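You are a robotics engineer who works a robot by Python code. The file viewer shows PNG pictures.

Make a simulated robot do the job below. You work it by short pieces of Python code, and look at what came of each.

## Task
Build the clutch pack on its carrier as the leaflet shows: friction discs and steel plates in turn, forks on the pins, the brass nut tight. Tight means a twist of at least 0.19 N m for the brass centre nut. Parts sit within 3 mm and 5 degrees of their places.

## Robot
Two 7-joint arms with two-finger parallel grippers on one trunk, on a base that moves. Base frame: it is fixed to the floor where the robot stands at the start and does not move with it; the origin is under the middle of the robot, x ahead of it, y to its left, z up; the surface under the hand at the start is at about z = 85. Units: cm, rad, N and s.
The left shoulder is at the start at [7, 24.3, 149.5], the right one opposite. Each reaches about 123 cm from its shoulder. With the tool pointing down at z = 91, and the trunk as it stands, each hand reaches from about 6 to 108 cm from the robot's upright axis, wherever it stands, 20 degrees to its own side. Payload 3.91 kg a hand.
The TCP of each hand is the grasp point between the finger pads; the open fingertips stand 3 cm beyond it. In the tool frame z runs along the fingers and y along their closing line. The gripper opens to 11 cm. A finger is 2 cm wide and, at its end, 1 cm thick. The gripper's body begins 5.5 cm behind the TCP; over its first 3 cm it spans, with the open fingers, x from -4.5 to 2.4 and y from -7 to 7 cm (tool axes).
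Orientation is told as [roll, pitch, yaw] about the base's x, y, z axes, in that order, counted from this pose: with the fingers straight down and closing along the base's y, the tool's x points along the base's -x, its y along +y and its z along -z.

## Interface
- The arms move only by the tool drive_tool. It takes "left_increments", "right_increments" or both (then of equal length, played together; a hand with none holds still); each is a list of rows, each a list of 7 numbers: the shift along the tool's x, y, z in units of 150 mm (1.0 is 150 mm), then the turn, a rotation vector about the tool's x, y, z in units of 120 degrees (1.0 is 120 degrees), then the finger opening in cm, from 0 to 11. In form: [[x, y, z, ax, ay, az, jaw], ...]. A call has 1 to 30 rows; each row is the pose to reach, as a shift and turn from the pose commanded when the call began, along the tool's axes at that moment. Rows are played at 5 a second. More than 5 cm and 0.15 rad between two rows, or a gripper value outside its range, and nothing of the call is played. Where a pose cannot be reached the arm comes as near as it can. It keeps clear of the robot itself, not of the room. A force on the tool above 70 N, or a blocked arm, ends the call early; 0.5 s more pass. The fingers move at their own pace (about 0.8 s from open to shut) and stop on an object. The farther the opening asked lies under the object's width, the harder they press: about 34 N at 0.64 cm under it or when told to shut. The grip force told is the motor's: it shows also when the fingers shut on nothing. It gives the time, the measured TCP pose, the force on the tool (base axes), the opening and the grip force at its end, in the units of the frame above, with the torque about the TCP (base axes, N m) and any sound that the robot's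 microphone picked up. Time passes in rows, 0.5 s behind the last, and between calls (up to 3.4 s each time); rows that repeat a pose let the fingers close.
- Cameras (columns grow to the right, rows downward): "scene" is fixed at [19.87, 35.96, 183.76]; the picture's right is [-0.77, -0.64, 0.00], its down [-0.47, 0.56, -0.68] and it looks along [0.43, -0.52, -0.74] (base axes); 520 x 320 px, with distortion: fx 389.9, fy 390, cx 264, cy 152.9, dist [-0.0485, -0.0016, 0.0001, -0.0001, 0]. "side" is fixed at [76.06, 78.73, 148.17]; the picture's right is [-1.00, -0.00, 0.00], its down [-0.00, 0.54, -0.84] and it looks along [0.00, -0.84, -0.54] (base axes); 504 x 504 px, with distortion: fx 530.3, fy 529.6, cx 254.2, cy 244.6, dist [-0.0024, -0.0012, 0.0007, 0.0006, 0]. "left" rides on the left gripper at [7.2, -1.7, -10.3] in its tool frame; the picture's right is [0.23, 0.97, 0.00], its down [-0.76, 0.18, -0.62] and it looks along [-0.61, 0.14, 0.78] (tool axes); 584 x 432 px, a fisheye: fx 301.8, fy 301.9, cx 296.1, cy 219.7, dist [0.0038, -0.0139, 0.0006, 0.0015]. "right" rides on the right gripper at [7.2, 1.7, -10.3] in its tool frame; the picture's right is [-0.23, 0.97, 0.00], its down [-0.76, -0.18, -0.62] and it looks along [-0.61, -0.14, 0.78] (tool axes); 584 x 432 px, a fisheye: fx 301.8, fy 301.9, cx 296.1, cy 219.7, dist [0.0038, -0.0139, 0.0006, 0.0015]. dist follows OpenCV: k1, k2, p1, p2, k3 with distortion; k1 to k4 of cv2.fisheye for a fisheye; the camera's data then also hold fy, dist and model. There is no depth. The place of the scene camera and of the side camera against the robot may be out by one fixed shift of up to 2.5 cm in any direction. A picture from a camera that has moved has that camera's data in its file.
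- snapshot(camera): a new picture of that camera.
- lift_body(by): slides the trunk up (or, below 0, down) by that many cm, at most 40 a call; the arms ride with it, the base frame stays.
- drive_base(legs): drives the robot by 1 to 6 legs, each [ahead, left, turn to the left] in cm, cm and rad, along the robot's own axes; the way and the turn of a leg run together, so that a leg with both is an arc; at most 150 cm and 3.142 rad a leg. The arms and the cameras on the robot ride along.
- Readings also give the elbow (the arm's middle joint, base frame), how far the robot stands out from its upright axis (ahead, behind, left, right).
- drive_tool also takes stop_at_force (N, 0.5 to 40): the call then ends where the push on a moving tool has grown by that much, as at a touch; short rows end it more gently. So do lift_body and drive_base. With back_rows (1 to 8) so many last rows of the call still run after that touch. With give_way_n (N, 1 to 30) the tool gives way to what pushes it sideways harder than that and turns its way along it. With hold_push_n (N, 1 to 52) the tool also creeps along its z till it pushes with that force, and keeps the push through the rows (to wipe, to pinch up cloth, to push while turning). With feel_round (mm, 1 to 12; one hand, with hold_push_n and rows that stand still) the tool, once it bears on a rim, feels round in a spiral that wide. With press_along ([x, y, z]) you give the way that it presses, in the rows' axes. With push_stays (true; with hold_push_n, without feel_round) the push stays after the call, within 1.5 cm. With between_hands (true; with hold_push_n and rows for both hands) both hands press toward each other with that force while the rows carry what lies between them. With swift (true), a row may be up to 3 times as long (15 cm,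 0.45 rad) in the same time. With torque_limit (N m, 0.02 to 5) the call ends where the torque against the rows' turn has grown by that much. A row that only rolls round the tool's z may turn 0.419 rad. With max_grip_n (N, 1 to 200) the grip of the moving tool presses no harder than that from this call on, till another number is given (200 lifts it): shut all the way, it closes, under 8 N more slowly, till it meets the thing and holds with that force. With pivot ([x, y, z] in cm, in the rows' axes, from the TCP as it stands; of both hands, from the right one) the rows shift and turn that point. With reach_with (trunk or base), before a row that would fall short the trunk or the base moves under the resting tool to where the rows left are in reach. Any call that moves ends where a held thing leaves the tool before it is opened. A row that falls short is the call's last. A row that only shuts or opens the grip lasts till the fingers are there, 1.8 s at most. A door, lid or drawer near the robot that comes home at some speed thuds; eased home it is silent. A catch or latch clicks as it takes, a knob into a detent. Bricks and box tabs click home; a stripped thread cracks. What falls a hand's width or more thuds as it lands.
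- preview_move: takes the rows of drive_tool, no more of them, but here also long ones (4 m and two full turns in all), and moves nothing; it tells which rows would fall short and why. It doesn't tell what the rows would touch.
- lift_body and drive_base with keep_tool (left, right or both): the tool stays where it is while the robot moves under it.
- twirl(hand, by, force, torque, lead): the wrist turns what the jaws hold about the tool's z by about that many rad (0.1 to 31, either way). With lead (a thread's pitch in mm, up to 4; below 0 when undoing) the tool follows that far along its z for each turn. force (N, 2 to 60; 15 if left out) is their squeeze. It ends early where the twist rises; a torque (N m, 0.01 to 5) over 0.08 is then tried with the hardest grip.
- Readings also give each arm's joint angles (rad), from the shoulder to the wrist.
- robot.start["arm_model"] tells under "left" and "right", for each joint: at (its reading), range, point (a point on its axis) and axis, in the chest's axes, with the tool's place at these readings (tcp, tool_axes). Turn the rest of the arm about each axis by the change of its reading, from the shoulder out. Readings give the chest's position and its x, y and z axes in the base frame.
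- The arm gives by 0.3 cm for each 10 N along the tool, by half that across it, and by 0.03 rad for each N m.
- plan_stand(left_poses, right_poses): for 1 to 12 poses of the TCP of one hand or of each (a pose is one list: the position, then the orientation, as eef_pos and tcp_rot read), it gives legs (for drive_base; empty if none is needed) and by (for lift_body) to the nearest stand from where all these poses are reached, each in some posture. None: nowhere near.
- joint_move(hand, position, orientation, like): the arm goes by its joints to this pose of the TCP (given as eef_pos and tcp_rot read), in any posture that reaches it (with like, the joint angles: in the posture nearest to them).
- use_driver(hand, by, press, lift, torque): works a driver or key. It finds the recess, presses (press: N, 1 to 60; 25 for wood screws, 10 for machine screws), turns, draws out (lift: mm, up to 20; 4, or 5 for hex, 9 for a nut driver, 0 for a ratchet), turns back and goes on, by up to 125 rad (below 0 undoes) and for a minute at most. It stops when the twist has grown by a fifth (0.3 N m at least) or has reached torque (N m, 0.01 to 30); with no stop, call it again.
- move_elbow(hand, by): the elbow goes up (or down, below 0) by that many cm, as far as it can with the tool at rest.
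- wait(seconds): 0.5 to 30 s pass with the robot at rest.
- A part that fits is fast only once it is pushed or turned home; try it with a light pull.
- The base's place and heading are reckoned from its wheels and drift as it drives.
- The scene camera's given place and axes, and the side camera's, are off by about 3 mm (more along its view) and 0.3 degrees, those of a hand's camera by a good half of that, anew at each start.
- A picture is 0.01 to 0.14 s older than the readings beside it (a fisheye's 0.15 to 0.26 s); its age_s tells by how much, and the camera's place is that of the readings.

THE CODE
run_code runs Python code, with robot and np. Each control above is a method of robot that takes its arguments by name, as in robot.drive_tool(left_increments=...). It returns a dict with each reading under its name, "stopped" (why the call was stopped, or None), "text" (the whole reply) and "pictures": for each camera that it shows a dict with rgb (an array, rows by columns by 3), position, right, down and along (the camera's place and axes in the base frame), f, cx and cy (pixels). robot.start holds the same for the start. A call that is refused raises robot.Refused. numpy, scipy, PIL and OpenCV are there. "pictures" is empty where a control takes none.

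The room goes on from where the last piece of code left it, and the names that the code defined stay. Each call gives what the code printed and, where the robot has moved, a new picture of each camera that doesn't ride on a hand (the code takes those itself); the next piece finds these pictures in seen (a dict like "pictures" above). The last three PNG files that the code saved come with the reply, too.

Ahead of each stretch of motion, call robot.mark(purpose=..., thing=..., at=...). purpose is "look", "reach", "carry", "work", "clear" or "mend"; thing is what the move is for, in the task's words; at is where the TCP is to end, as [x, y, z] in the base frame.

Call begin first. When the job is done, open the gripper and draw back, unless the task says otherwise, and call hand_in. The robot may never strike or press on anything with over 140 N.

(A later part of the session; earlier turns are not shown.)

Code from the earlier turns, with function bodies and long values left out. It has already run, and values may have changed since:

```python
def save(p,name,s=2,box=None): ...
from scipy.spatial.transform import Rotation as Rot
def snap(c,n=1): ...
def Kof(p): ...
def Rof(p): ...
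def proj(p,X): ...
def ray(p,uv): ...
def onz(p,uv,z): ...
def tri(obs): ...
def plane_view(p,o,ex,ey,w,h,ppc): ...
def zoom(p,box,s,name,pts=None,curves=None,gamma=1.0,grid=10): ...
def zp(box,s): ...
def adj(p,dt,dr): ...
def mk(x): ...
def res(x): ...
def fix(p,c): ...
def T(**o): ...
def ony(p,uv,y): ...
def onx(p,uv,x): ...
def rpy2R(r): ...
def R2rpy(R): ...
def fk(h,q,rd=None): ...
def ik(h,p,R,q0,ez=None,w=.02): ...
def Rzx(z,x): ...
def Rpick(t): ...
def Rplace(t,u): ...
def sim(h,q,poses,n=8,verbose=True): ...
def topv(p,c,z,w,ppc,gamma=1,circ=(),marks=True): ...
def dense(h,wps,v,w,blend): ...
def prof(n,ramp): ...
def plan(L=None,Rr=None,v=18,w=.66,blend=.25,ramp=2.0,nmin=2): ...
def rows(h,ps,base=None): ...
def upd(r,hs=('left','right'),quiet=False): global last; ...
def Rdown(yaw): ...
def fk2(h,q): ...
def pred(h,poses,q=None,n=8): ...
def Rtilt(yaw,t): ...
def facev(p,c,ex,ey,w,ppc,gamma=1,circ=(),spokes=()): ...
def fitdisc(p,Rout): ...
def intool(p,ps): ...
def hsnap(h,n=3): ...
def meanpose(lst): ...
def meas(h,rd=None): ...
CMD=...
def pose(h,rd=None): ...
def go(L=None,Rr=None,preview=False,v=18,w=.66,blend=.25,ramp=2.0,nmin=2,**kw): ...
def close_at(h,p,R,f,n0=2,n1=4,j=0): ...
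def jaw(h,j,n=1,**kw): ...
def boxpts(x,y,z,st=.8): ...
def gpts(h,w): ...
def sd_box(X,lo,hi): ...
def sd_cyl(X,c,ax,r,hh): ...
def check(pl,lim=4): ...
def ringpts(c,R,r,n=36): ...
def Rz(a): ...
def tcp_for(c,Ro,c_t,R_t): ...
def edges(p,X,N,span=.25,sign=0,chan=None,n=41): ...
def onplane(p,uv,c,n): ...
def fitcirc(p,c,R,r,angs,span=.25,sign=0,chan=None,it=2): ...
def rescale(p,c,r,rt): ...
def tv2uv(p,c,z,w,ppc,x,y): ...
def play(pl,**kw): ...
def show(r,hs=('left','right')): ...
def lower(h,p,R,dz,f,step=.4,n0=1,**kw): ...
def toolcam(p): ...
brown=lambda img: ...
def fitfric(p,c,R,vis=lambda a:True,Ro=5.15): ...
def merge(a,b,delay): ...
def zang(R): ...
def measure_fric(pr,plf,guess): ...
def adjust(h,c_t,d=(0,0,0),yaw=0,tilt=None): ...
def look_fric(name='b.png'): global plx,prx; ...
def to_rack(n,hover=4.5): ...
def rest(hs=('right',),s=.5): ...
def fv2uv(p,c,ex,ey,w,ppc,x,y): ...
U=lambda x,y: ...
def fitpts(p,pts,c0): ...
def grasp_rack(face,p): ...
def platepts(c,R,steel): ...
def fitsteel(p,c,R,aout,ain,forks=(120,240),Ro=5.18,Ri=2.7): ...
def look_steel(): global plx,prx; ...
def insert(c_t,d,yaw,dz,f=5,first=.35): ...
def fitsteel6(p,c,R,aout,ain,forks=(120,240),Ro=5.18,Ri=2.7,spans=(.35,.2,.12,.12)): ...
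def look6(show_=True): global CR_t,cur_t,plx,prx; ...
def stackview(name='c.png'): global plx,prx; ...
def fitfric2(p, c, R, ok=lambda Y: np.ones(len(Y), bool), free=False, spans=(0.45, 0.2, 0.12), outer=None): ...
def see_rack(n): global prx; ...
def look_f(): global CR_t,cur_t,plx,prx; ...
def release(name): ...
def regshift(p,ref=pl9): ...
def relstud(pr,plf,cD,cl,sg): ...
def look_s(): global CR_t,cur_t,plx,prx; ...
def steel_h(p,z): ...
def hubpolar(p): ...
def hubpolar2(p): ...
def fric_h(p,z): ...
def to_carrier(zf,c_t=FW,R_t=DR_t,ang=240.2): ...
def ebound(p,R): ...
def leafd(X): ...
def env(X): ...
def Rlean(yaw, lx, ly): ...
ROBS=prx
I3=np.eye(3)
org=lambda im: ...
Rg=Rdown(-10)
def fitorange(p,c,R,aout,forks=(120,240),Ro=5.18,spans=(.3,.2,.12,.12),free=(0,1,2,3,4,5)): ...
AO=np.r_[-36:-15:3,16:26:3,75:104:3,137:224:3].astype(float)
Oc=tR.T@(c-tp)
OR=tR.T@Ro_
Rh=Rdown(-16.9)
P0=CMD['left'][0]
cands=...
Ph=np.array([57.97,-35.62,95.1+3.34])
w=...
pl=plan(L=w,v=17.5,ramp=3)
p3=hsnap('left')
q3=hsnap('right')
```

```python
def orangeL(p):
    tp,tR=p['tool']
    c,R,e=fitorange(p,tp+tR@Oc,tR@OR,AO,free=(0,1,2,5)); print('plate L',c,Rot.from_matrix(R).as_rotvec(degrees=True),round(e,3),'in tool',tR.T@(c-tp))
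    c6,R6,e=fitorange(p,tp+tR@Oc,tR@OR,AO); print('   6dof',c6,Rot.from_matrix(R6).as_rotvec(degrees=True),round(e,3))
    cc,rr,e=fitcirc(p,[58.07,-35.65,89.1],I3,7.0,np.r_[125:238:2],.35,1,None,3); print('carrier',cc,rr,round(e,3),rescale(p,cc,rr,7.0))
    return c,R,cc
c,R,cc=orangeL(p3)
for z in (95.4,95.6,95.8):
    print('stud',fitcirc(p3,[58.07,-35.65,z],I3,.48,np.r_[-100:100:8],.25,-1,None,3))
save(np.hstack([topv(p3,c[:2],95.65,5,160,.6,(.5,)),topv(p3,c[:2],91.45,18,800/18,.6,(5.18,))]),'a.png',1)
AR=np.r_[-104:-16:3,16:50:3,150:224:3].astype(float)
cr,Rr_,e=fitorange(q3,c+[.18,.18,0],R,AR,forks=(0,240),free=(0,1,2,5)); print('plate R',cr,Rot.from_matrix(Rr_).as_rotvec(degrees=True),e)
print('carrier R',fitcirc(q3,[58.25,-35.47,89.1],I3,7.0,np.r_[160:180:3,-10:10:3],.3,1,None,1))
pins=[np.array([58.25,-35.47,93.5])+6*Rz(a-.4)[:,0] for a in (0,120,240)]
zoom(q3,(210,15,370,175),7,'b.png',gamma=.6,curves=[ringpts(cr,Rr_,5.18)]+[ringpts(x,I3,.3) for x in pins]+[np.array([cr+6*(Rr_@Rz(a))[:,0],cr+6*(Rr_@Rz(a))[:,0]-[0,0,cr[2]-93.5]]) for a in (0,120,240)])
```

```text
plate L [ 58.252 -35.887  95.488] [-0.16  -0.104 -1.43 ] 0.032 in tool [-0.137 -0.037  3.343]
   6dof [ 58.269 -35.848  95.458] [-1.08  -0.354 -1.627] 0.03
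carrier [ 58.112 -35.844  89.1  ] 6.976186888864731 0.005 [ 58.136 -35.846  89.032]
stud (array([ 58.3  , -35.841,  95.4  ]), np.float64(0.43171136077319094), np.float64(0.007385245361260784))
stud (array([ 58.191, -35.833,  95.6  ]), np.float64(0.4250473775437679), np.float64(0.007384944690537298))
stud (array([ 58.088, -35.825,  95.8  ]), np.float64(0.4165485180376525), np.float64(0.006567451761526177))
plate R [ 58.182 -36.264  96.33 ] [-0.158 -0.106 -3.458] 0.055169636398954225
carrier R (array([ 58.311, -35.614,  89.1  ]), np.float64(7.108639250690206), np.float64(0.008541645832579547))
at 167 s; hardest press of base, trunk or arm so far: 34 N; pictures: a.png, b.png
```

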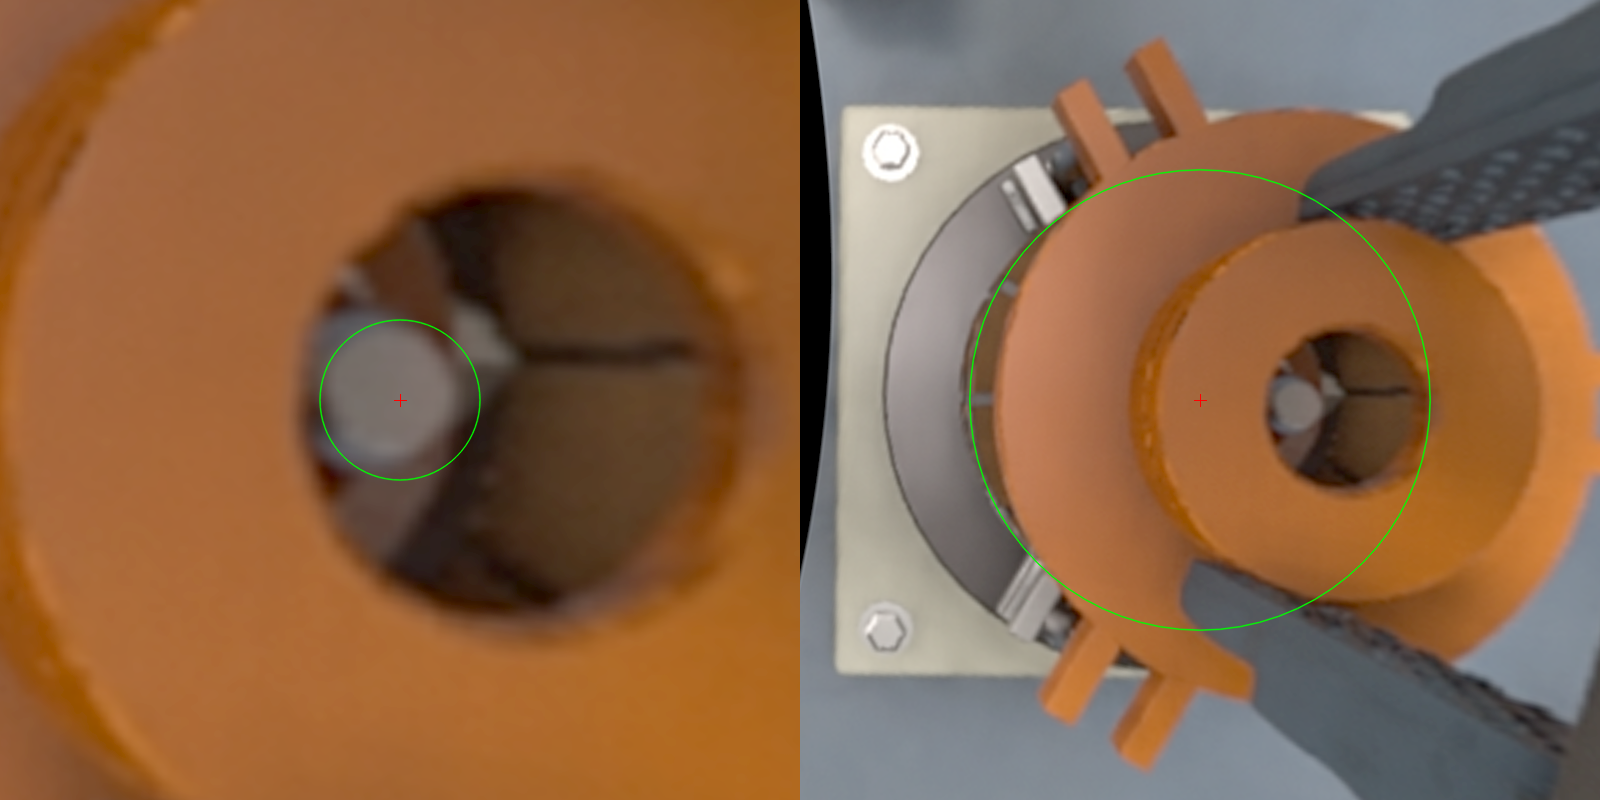

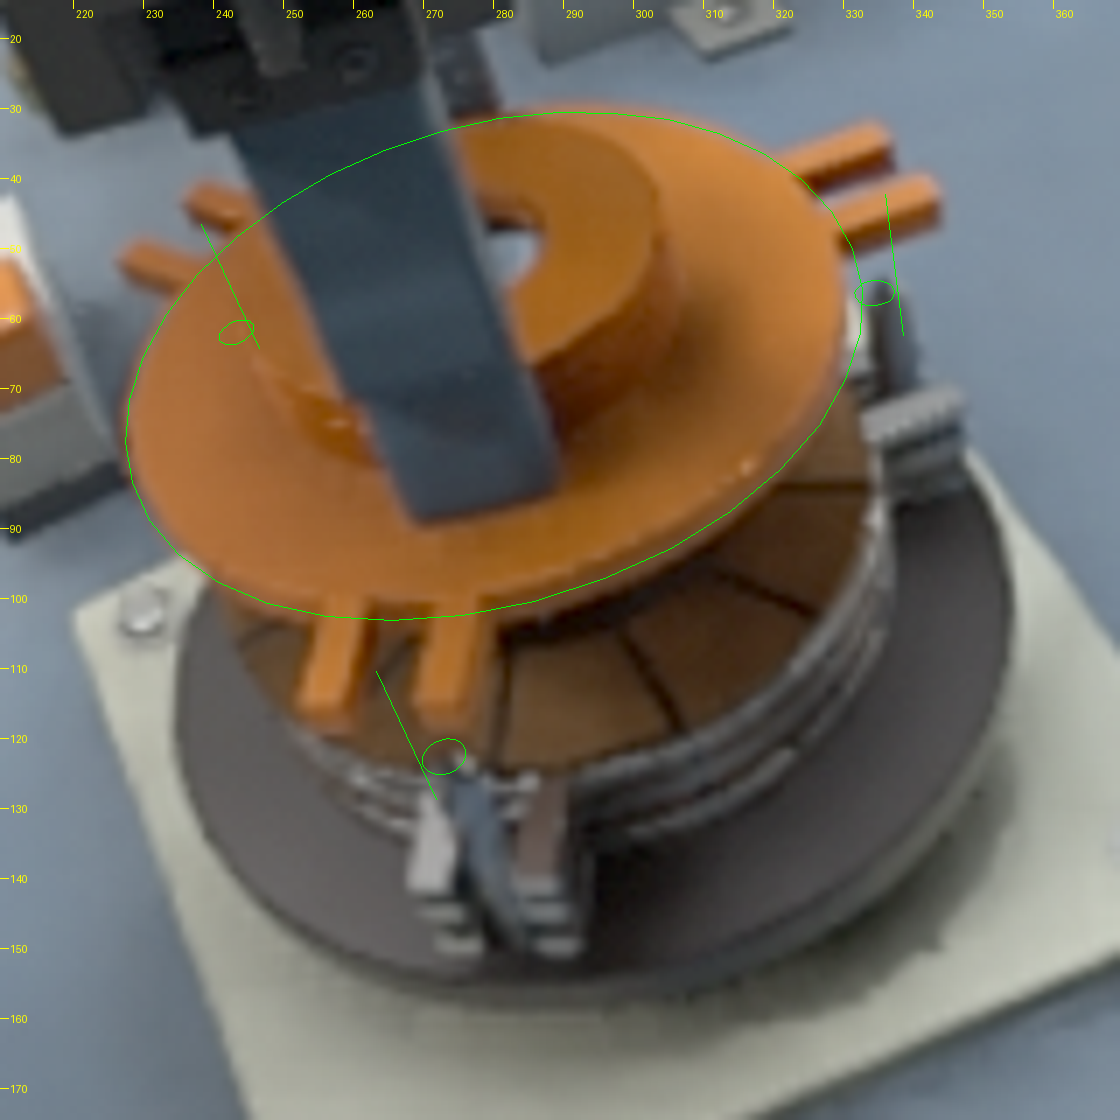

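```python
p,R=adjust('left',Oc,(-.1,.03,-1.3),.45)
r=go(L=[(p,R)],v=3); r=rest(('left',))
p4=hsnap('left'); q4=hsnap('right'); print(p4['tool'])
c,R,cc=orangeL(p4)
for z in (95.6,95.8):
    print('stud',fitcirc(p4,[cc[0],cc[1],z],I3,.43,np.r_[-100:100:8],.2,-1,None,3))
sp=[(a,5,7.5) for a in (0,120,240)]
save(facev(p4,c,R[:,0],R[:,1],16,75,.6,(5.18,),sp),'a.png',1)
zoom(q4,(210,15,370,175),7,'b.png',gamma=.6)
```

```text
t 168.5 stopped:  {'hardest press of base, trunk or arm so far': '34 N', 'stops so far': 1}
  left [57.99, -35.74, 97.47] [-0.001, 0.001, -0.284] F [0.0, -0.7, -4.2]  T [0.0, -0.02, 0.0] w 5.89 33.9 
     q [1.037, -0.112, -1.616, 1.407, 1.037, -1.501, 1.262] elb [52.79, 14.65, 122.2]
t 169.0 stopped:  {'hardest press of base, trunk or arm so far': '34 N', 'stops so far': 1}
  left [58.01, -35.74, 97.5] [0.001, 0.001, -0.287] F [-0.8, -0.5, -5.5] [-0.23, 0.0, -4.87] T [0.03, 0.0, 0.03] w 5.89 33.3 
     q [1.037, -0.112, -1.616, 1.407, 1.037, -1.501, 1.262] elb [52.79, 14.65, 122.2]
(array([ 57.926, -35.763,  97.536]), array([[-0.959,  0.285,  0.001],
       [ 0.285,  0.959,  0.002],
       [-0.   ,  0.002, -1.   ]]))
plate L [ 58.004 -35.843  94.26 ] [-0.02  -0.074 -1.019] 0.036 in tool [-0.097 -0.061  3.275]
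   6dof [ 57.988 -35.802  94.281] [-1.73   0.579 -1.577] 0.035
carrier [ 58.111 -35.752  89.1  ] 6.992451071879334 0.005 [ 58.119 -35.753  89.08 ]
stud (array([ 58.214, -35.768,  95.6  ]), np.float64(0.39582873313992617), np.float64(0.010565024324214467))
stud (array([ 58.093, -35.759,  95.8  ]), np.float64(0.3878183922668602), np.float64(0.010314155542286096))
at 169 s; hardest press of base, trunk or arm so far: 34 N; pictures: scene, side, a.png, b.png
```

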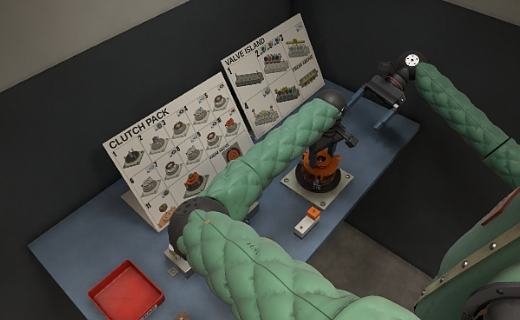

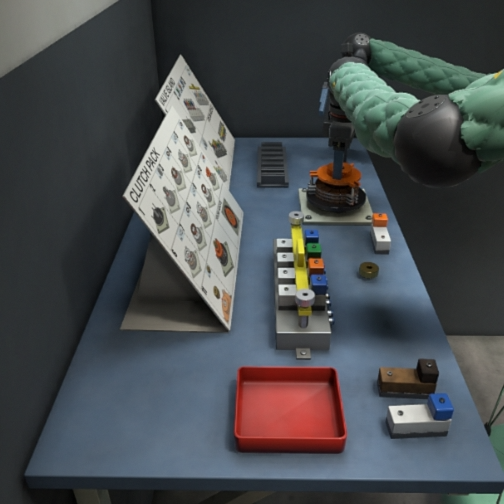

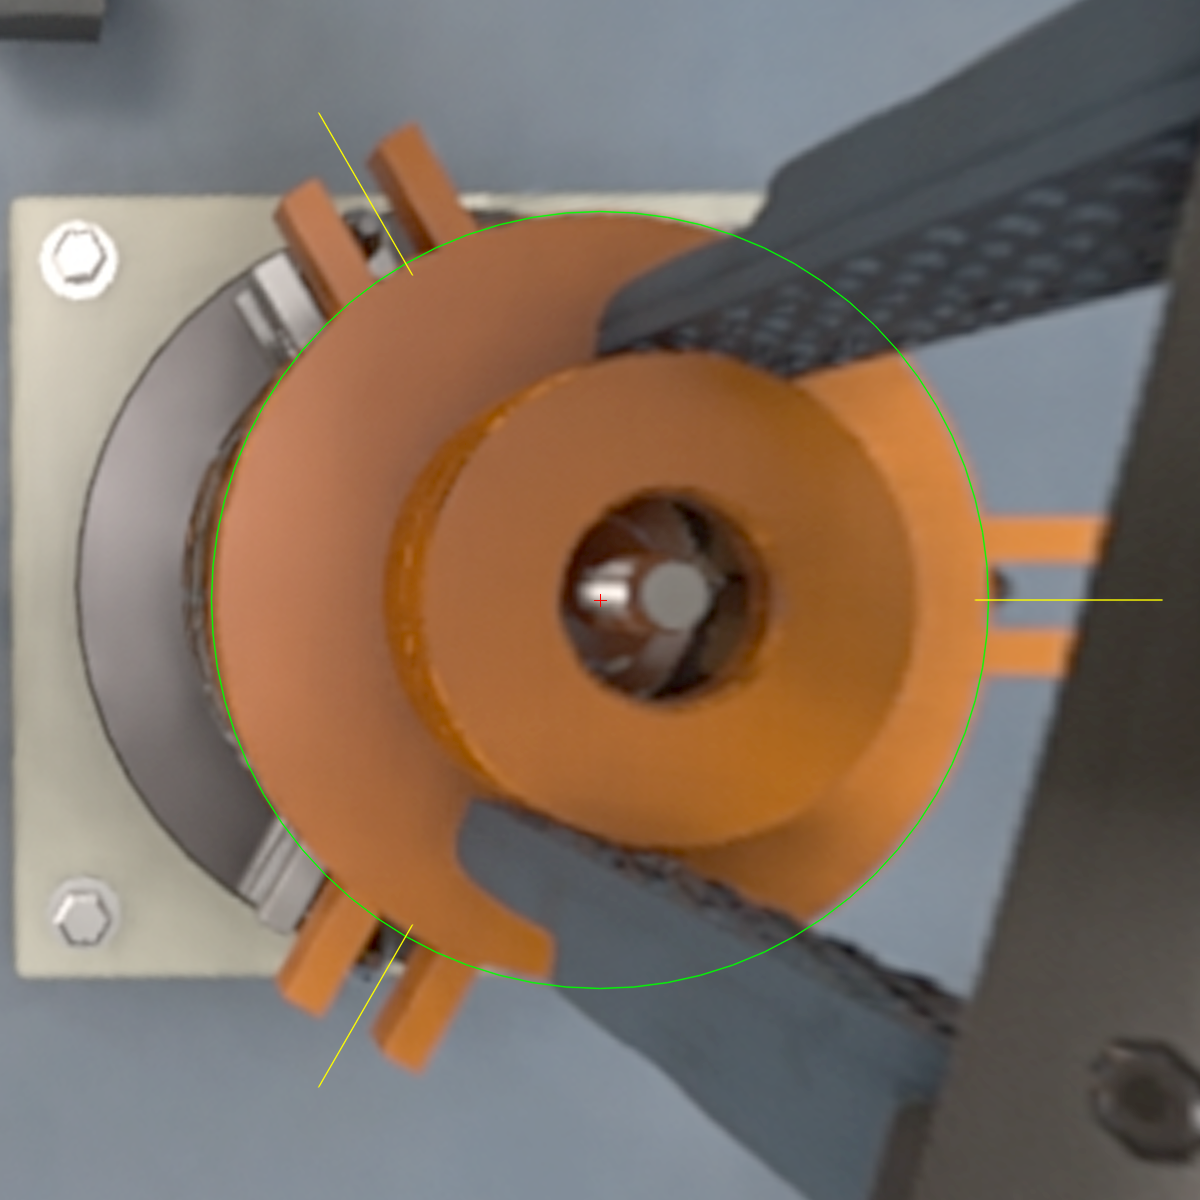

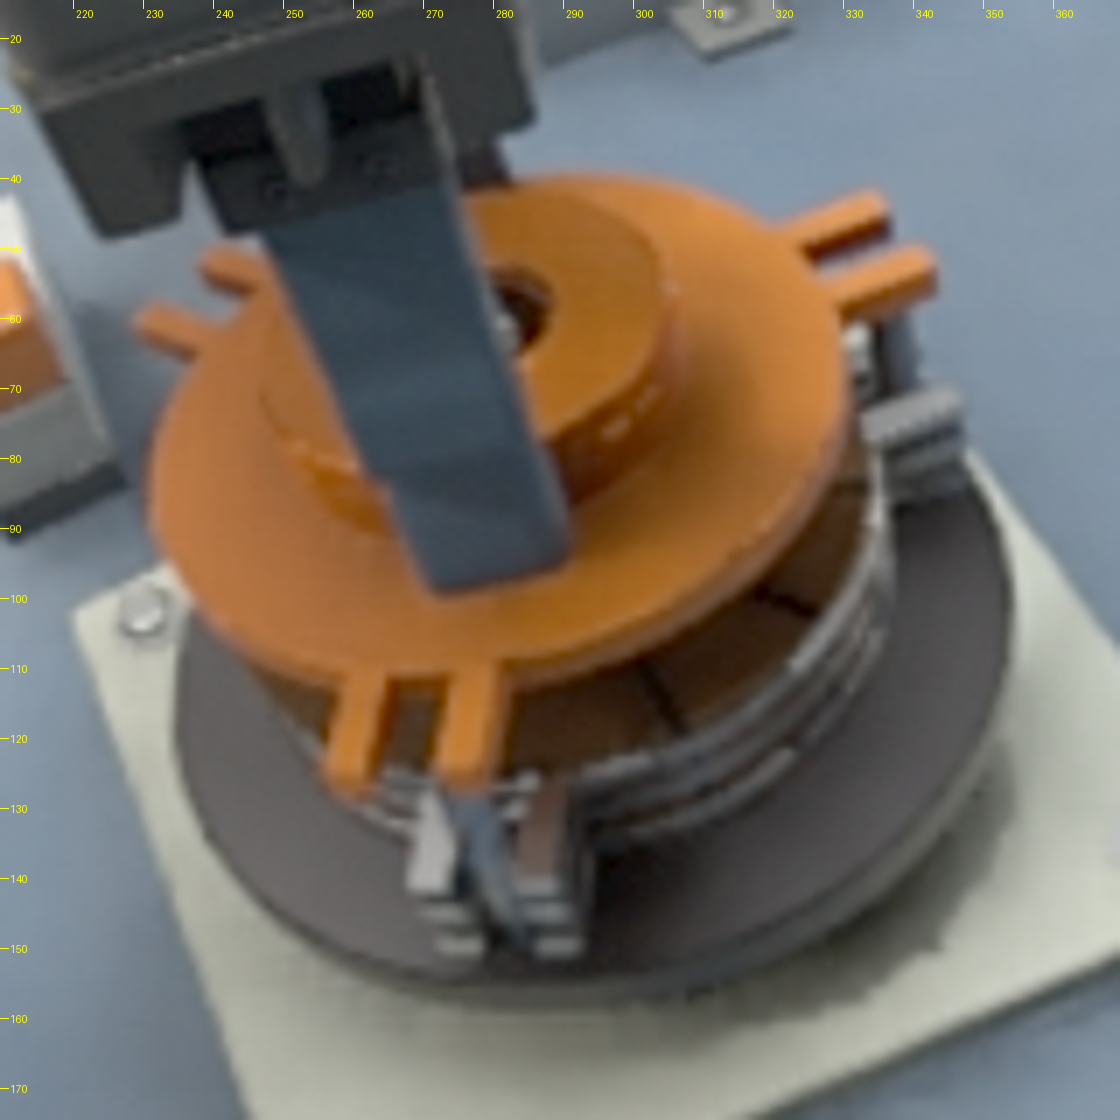

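```python
def forkcurves(c,R,r1=6.95):
    out=[]
    for a in (0,120,240):
        for s in (1,-1):
            out.append(np.array(c)+np.array([[5.15,s*.46,0],[r1,s*.46,0],[r1,s*1.02,0],[5.1,s*1.02,0]])@Rz(a).T@np.array(R).T)
    return out
print(q4['tool'][0], q3['tool'][0], ROBS['tool'][0])
tp,tR=p4['tool']; cL=tp+tR@Oc; rel=cL-np.array([58.11,-35.75,89.1]); print(rel)
CR=np.array([58.25,-35.47,89.1])
cv=[ringpts(CR,I3,7.0),ringpts(CR+rel,I3,5.18),ringpts(CR+rel+[0,0,1.55],I3,3.0)]+forkcurves(CR+rel,Rz(-.8))+forkcurves(CR+[0,0,2.35],Rz(-.4))
zoom(q4,(210,15,370,175),7,'b.png',gamma=.6,curves=cv)
CL=np.array([58.11,-35.75,89.1])
cv=[ringpts(CL,I3,7.0),ringpts(CL+rel,I3,5.18),ringpts(CL+rel+[0,0,1.55],I3,3.0)]+forkcurves(CL+rel,Rz(-.8))+forkcurves(CL+[0,0,2.35],Rz(-.4))+[ringpts(CL+[0,0,4.3]+6*Rz(a-.6)[:,0],I3,.3) for a in (0,120,240)]
zoom(p4,(155,10,435,270),4.3,'a.png',gamma=.5,curves=cv)
```

```text
[ 54.586 -53.963 104.46 ] [ 54.585 -53.962 104.45 ] [ 54.564 -53.914 104.489]
[-0.079 -0.041  5.098]
at 169 s; hardest press of base, trunk or arm so far: 34 N; pictures: b.png, a.png
```

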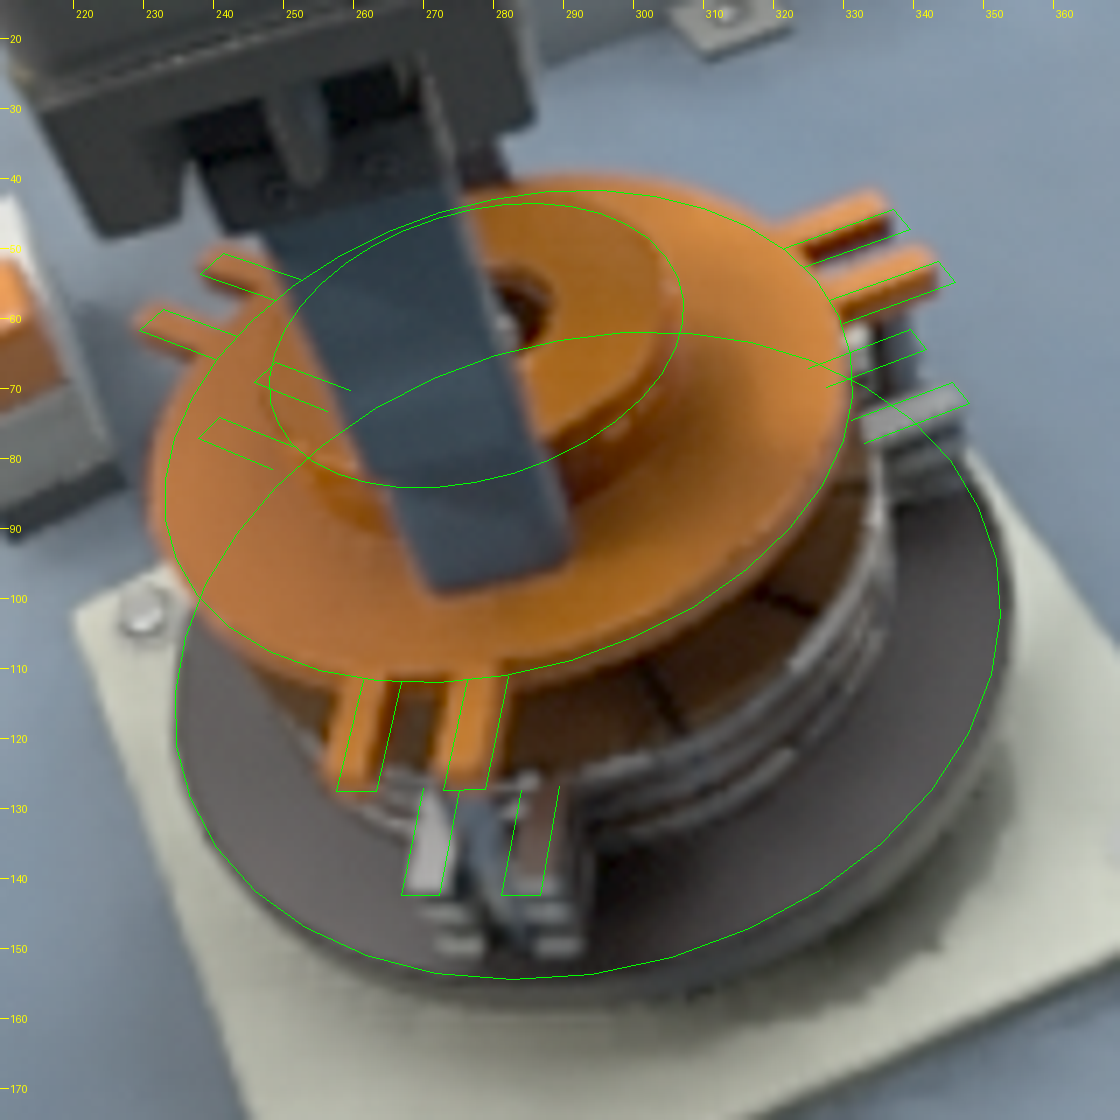

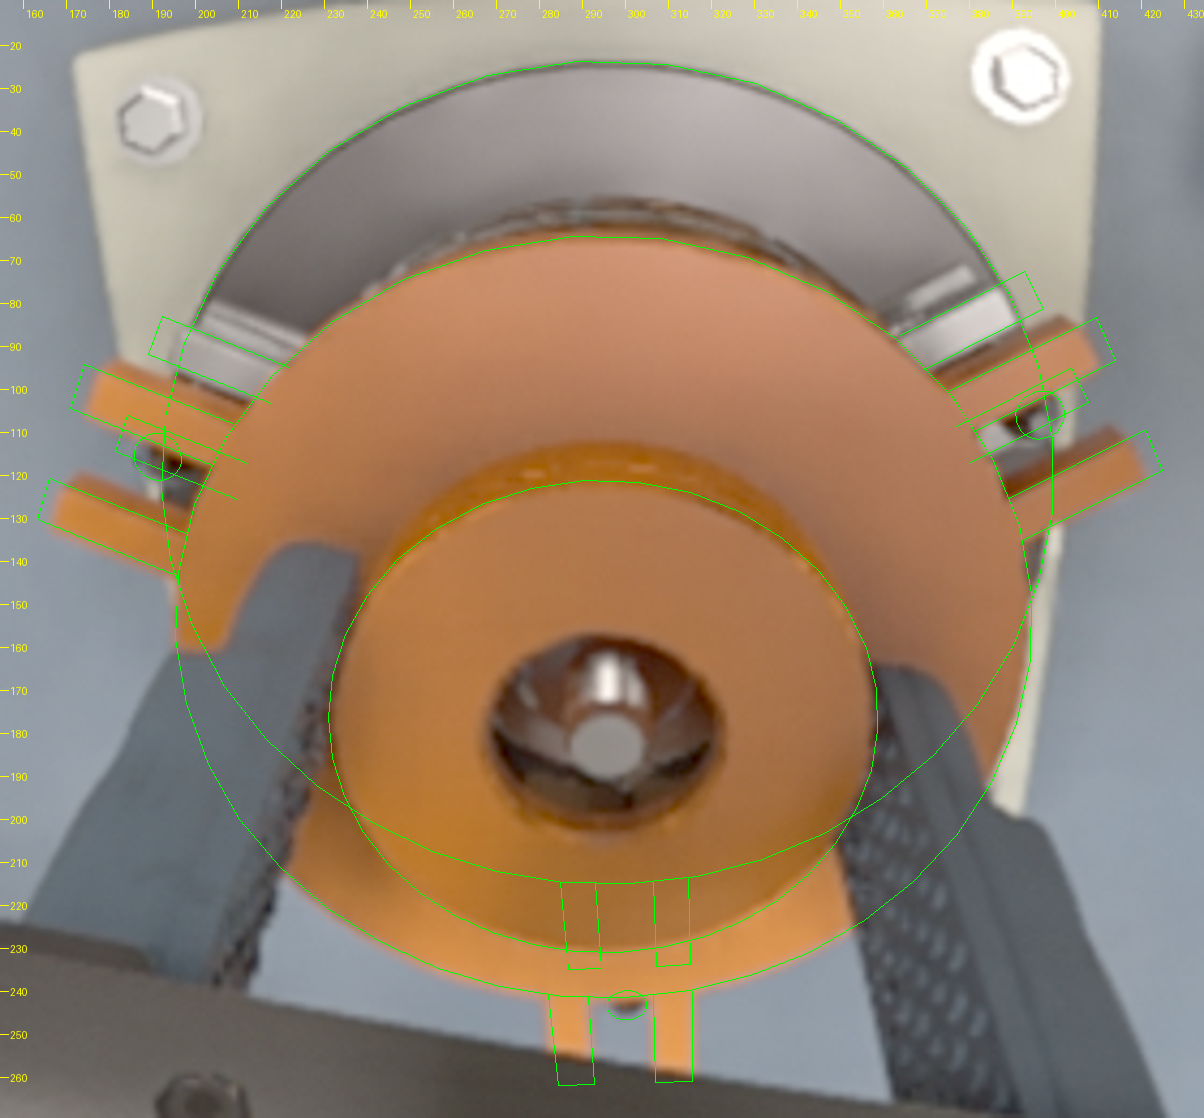

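```python
p,R=adjust('left',Oc,(.13,.05,-.15),.3)
r=lower('left',p,R,2.7,5,step=.3)
r=rest(('left',))
p5=hsnap('left'); q5=hsnap('right'); print(p5['tool'],CMD['left'][0])
c,R,cc=orangeL(p5)
zoom(p5,(155,10,435,270),4.3,'a.png',gamma=.5)
zoom(q5,(210,15,370,175),7,'b.png',gamma=.6)
```

```text
t 170.6 stopped: stopped in row 5 (left hand): the force on the tool changed by as much as was asked; the commanded p {'hardest press of base, trunk or arm so far': '34 N', 'stops so far': 1}
  left [58.07, -35.77, 96.84] [-0.002, 0.0, -0.286] F [0.4, 0.4, -4.9]  T [0.01, -0.01, -0.05] w 5.89 33.9 
     q [1.03, -0.112, -1.616, 1.401, 1.03, -1.496, 1.258] elb [52.67, 14.55, 121.97]
t 171.1 stopped:  {'hardest press of base, trunk or arm so far': '34 N', 'stops so far': 1}
  left [58.08, -35.79, 96.83] [0.0, 0.001, -0.284] F [0.7, 0.0, -4.4] [0.61, 0.13, -4.05] T [0.05, -0.01, -0.04] w 5.89 34.2 
     q [1.03, -0.112, -1.616, 1.4, 1.031, -1.496, 1.258] elb [52.46, 14.44, 122.02]
(array([ 58.   , -35.543,  96.891]), array([[-0.96 ,  0.282,  0.   ],
       [ 0.282,  0.96 ,  0.001],
       [ 0.   ,  0.001, -1.   ]])) [ 58.    -35.541  96.84 ]
plate L [ 58.071 -35.592  93.632] [-0.052 -0.033 -0.704] 0.037 in tool [-0.083 -0.031  3.259]
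   6dof [ 58.061 -35.566  93.65 ] [-1.643  0.712 -1.304] 0.032
carrier [ 58.09  -35.582  89.1  ] 6.960092975047299 0.006 [ 58.132 -35.585  88.997]
at 171 s; hardest press of base, trunk or arm so far: 34 N; pictures: scene, side, a.png, b.png
```

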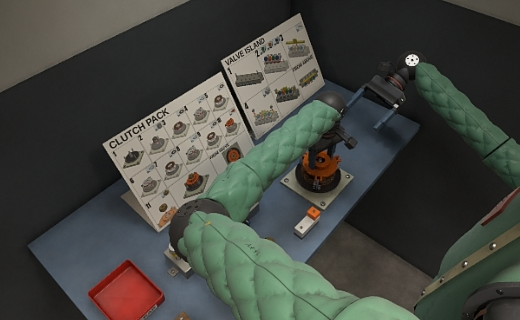

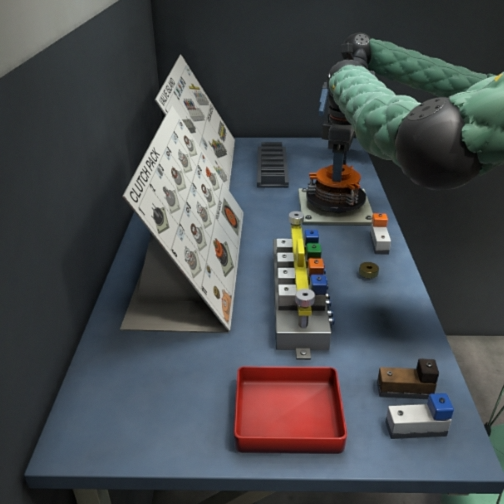

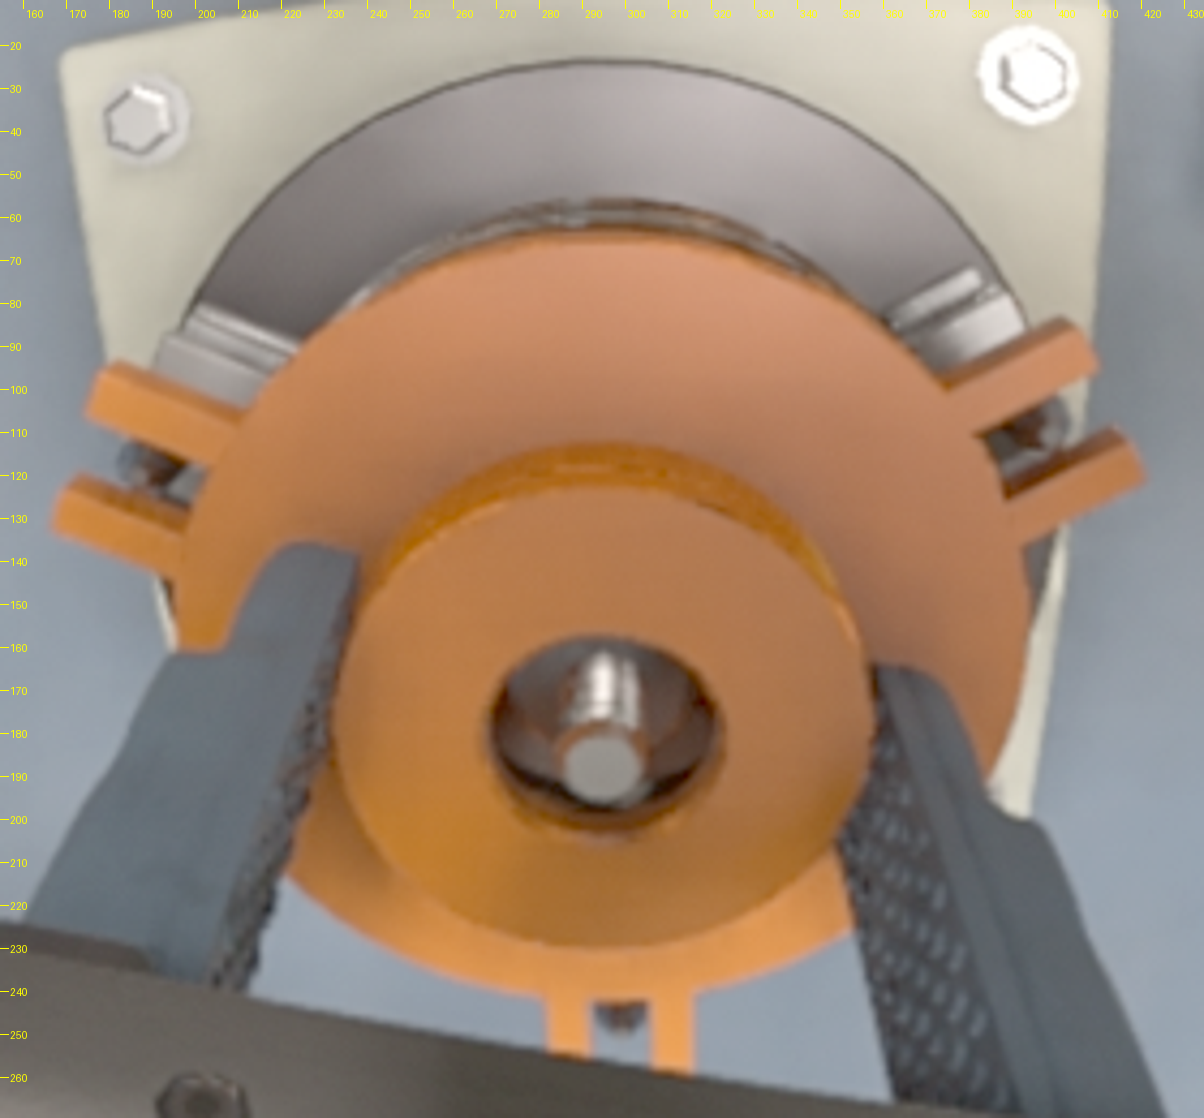

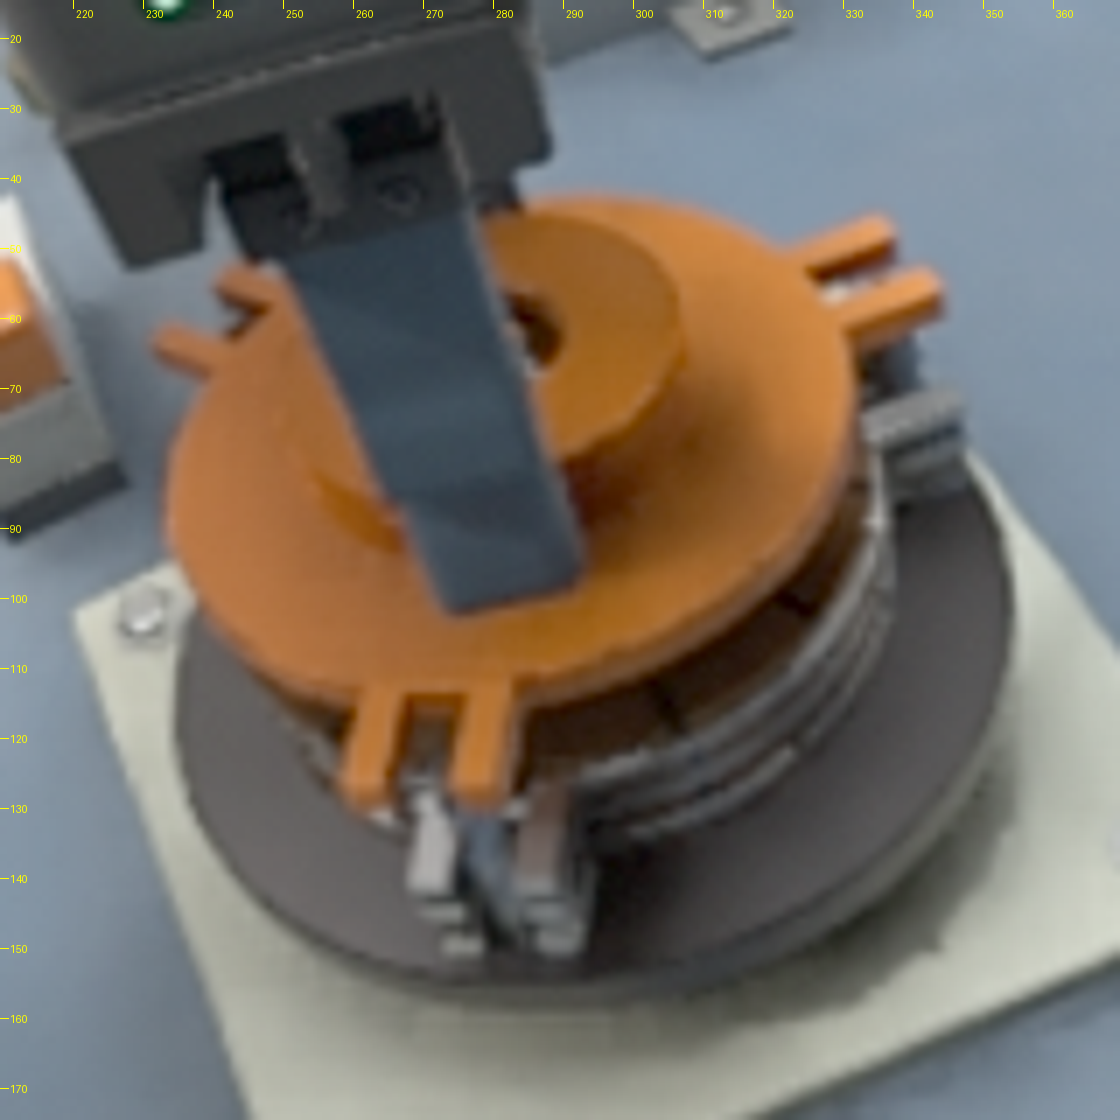

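```python
rr=robot.snapshot(camera='left'); print(rr.keys())
p5=hsnap('left',8); q5=hsnap('right',8)
A=[zoom(ROBS,(250,100,300,150),12,None,gamma=.55),zoom(q3,(250,100,300,150),12,None,gamma=.55),zoom(q5,(250,100,300,150),12,None,gamma=.55)]
B=[zoom(ROBS,(310,35,360,85),12,None,gamma=.55),zoom(q3,(310,35,360,85),12,None,gamma=.55),zoom(q5,(310,35,360,85),12,None,gamma=.55)]
save(np.vstack([np.hstack([np.array(x) for x in A]),np.hstack([np.array(x) for x in B])]),'b.png',1)
tp,tR=p5['tool']; cL=tp+tR@np.array([-.09,-.03,3.28])
V=[]
for dz in (0,-.4):
    V.append(np.hstack([facev(p5,cL+[0,0,dz]+6*Rz(a-.7)[:,0],Rz(a-.7)[:,0],Rz(a-.7)[:,1],3,180,.5,(.3,.46)) for a in (0,120,240)]))
save(np.vstack(V),'a.png',1)
```

```text
dict_keys(['stopped', 'text', 'taken', 'pictures'])
at 171 s; hardest press of base, trunk or arm so far: 34 N; pictures: b.png, a.png
```

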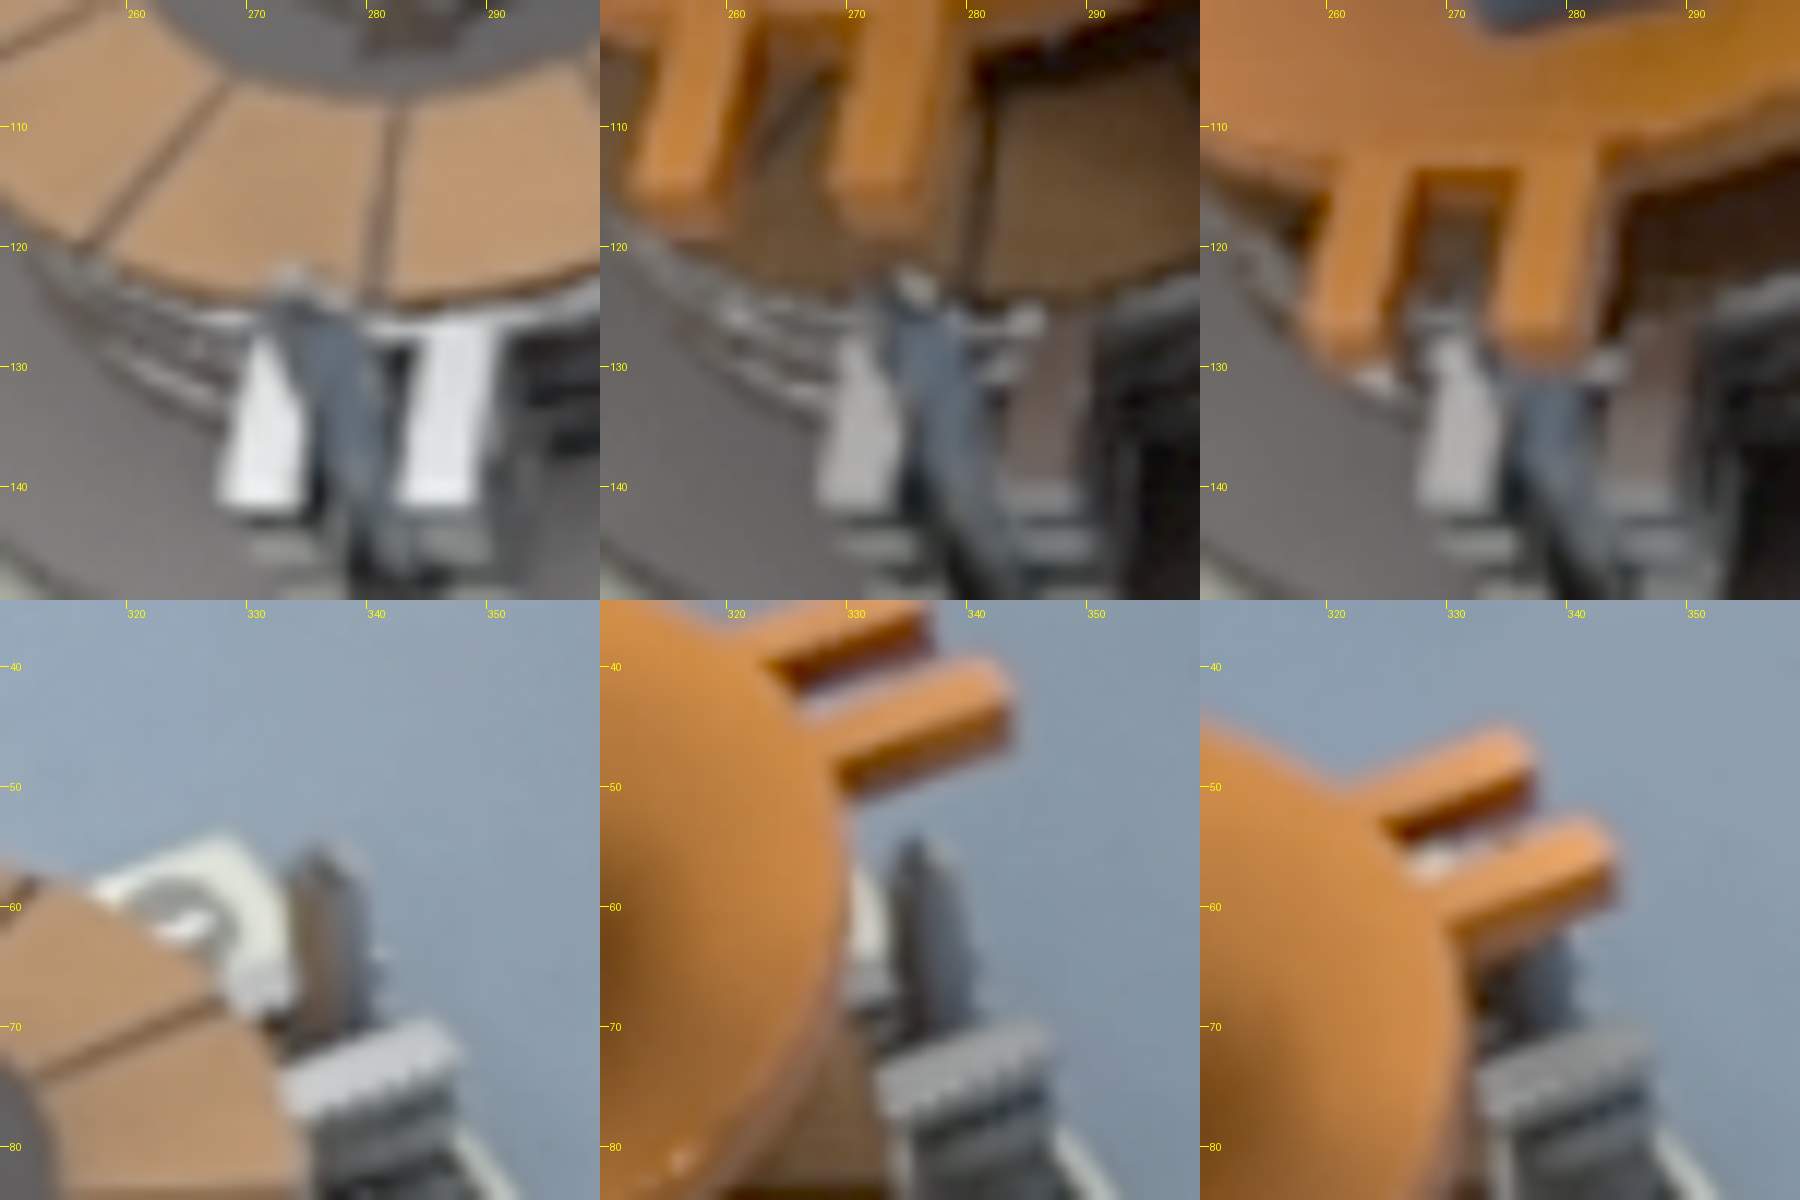

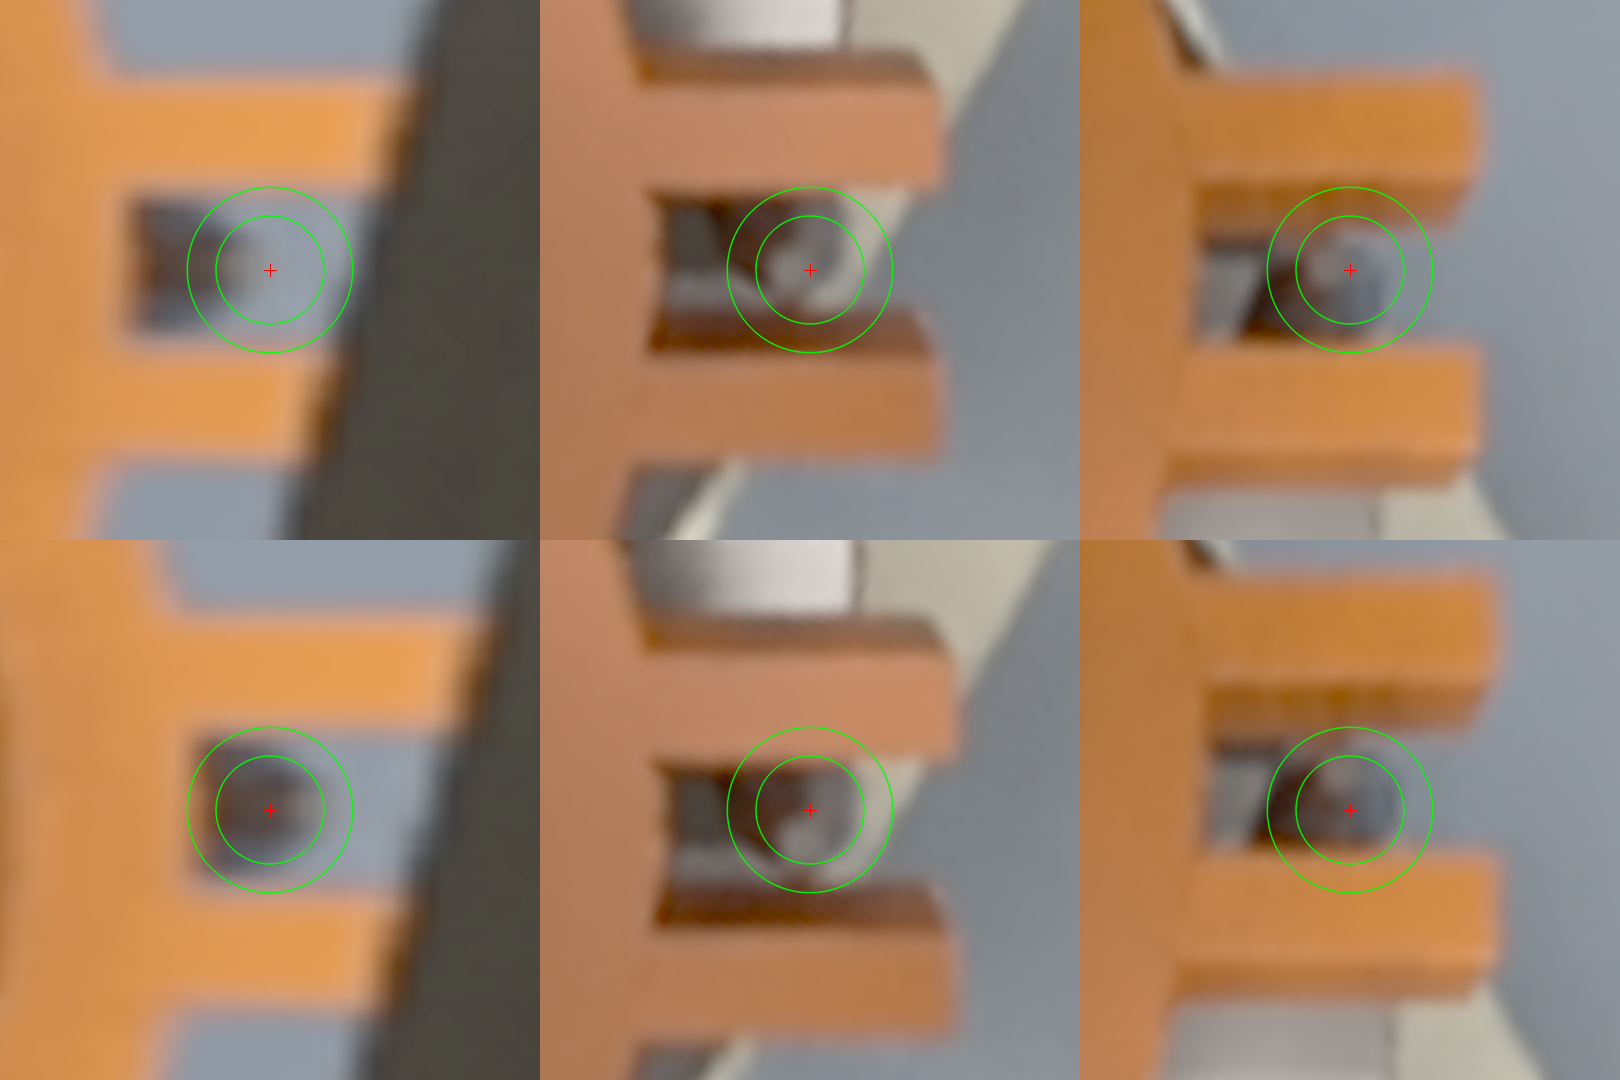

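```python
p,R=adjust('left',Oc,(.21,0,0),0)
r=lower('left',p,R,2.1,6,step=.3,n0=2)
print(r['stopped'])
r=rest(('left',))
p6=hsnap('left',5); q6=hsnap('right',5); print(p6['tool'],CMD['left'][0])
c,R,cc=orangeL(p6)
zoom(p6,(155,10,435,270),4.3,'a.png',gamma=.5)
zoom(q6,(210,15,370,175),7,'b.png',gamma=.6)
```

```text
t 173.6 stopped: stopped in row 10 (left hand): the force on the tool changed by as much as was asked; the commanded  {'hardest press of base, trunk or arm so far': '34 N', 'stops so far': 1}
  left [58.17, -35.54, 95.48] [-0.006, -0.001, -0.284] F [0.0, -1.0, -4.3]  T [-0.04, 0.0, 0.06] w 5.89 33.8 
     q [1.016, -0.112, -1.62, 1.381, 1.019, -1.48, 1.246] elb [52.39, 14.4, 121.18]
stopped in row 10 (left hand): the force on the tool changed by as much as was asked; the commanded pose now lies on the row's line, as far along as the tool got
t 174.1 stopped:  {'hardest press of base, trunk or arm so far': '34 N', 'stops so far': 1}
  left [58.19, -35.55, 95.49] [-0.006, 0.001, -0.283] F [-3.0, -1.4, -4.0] [-1.97, -1.92, -3.93] T [-0.01, 0.06, 0.1] w 5.89 34.3 
     q [1.016, -0.112, -1.618, 1.379, 1.021, -1.48, 1.246] elb [52.41, 14.43, 121.42]
(array([ 58.259, -35.575,  95.424]), array([[-0.96 ,  0.281, -0.001],
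       [ 0.281,  0.96 , -0.001],
       [ 0.001, -0.001, -1.   ]])) [ 58.21  -35.541  95.48 ]
plate L [ 58.339 -35.61   92.14 ] [-0.152  0.028 -0.667] 0.042 in tool [-0.089 -0.009  3.284]
   6dof [ 58.322 -35.622  92.187] [-0.265  1.073 -0.722] 0.042
carrier [ 58.075 -35.653  89.1  ] 6.905762838772376 0.006 [ 58.17  -35.66   88.874]
at 174 s; hardest press of base, trunk or arm so far: 34 N; pictures: scene, side, a.png, b.png
```

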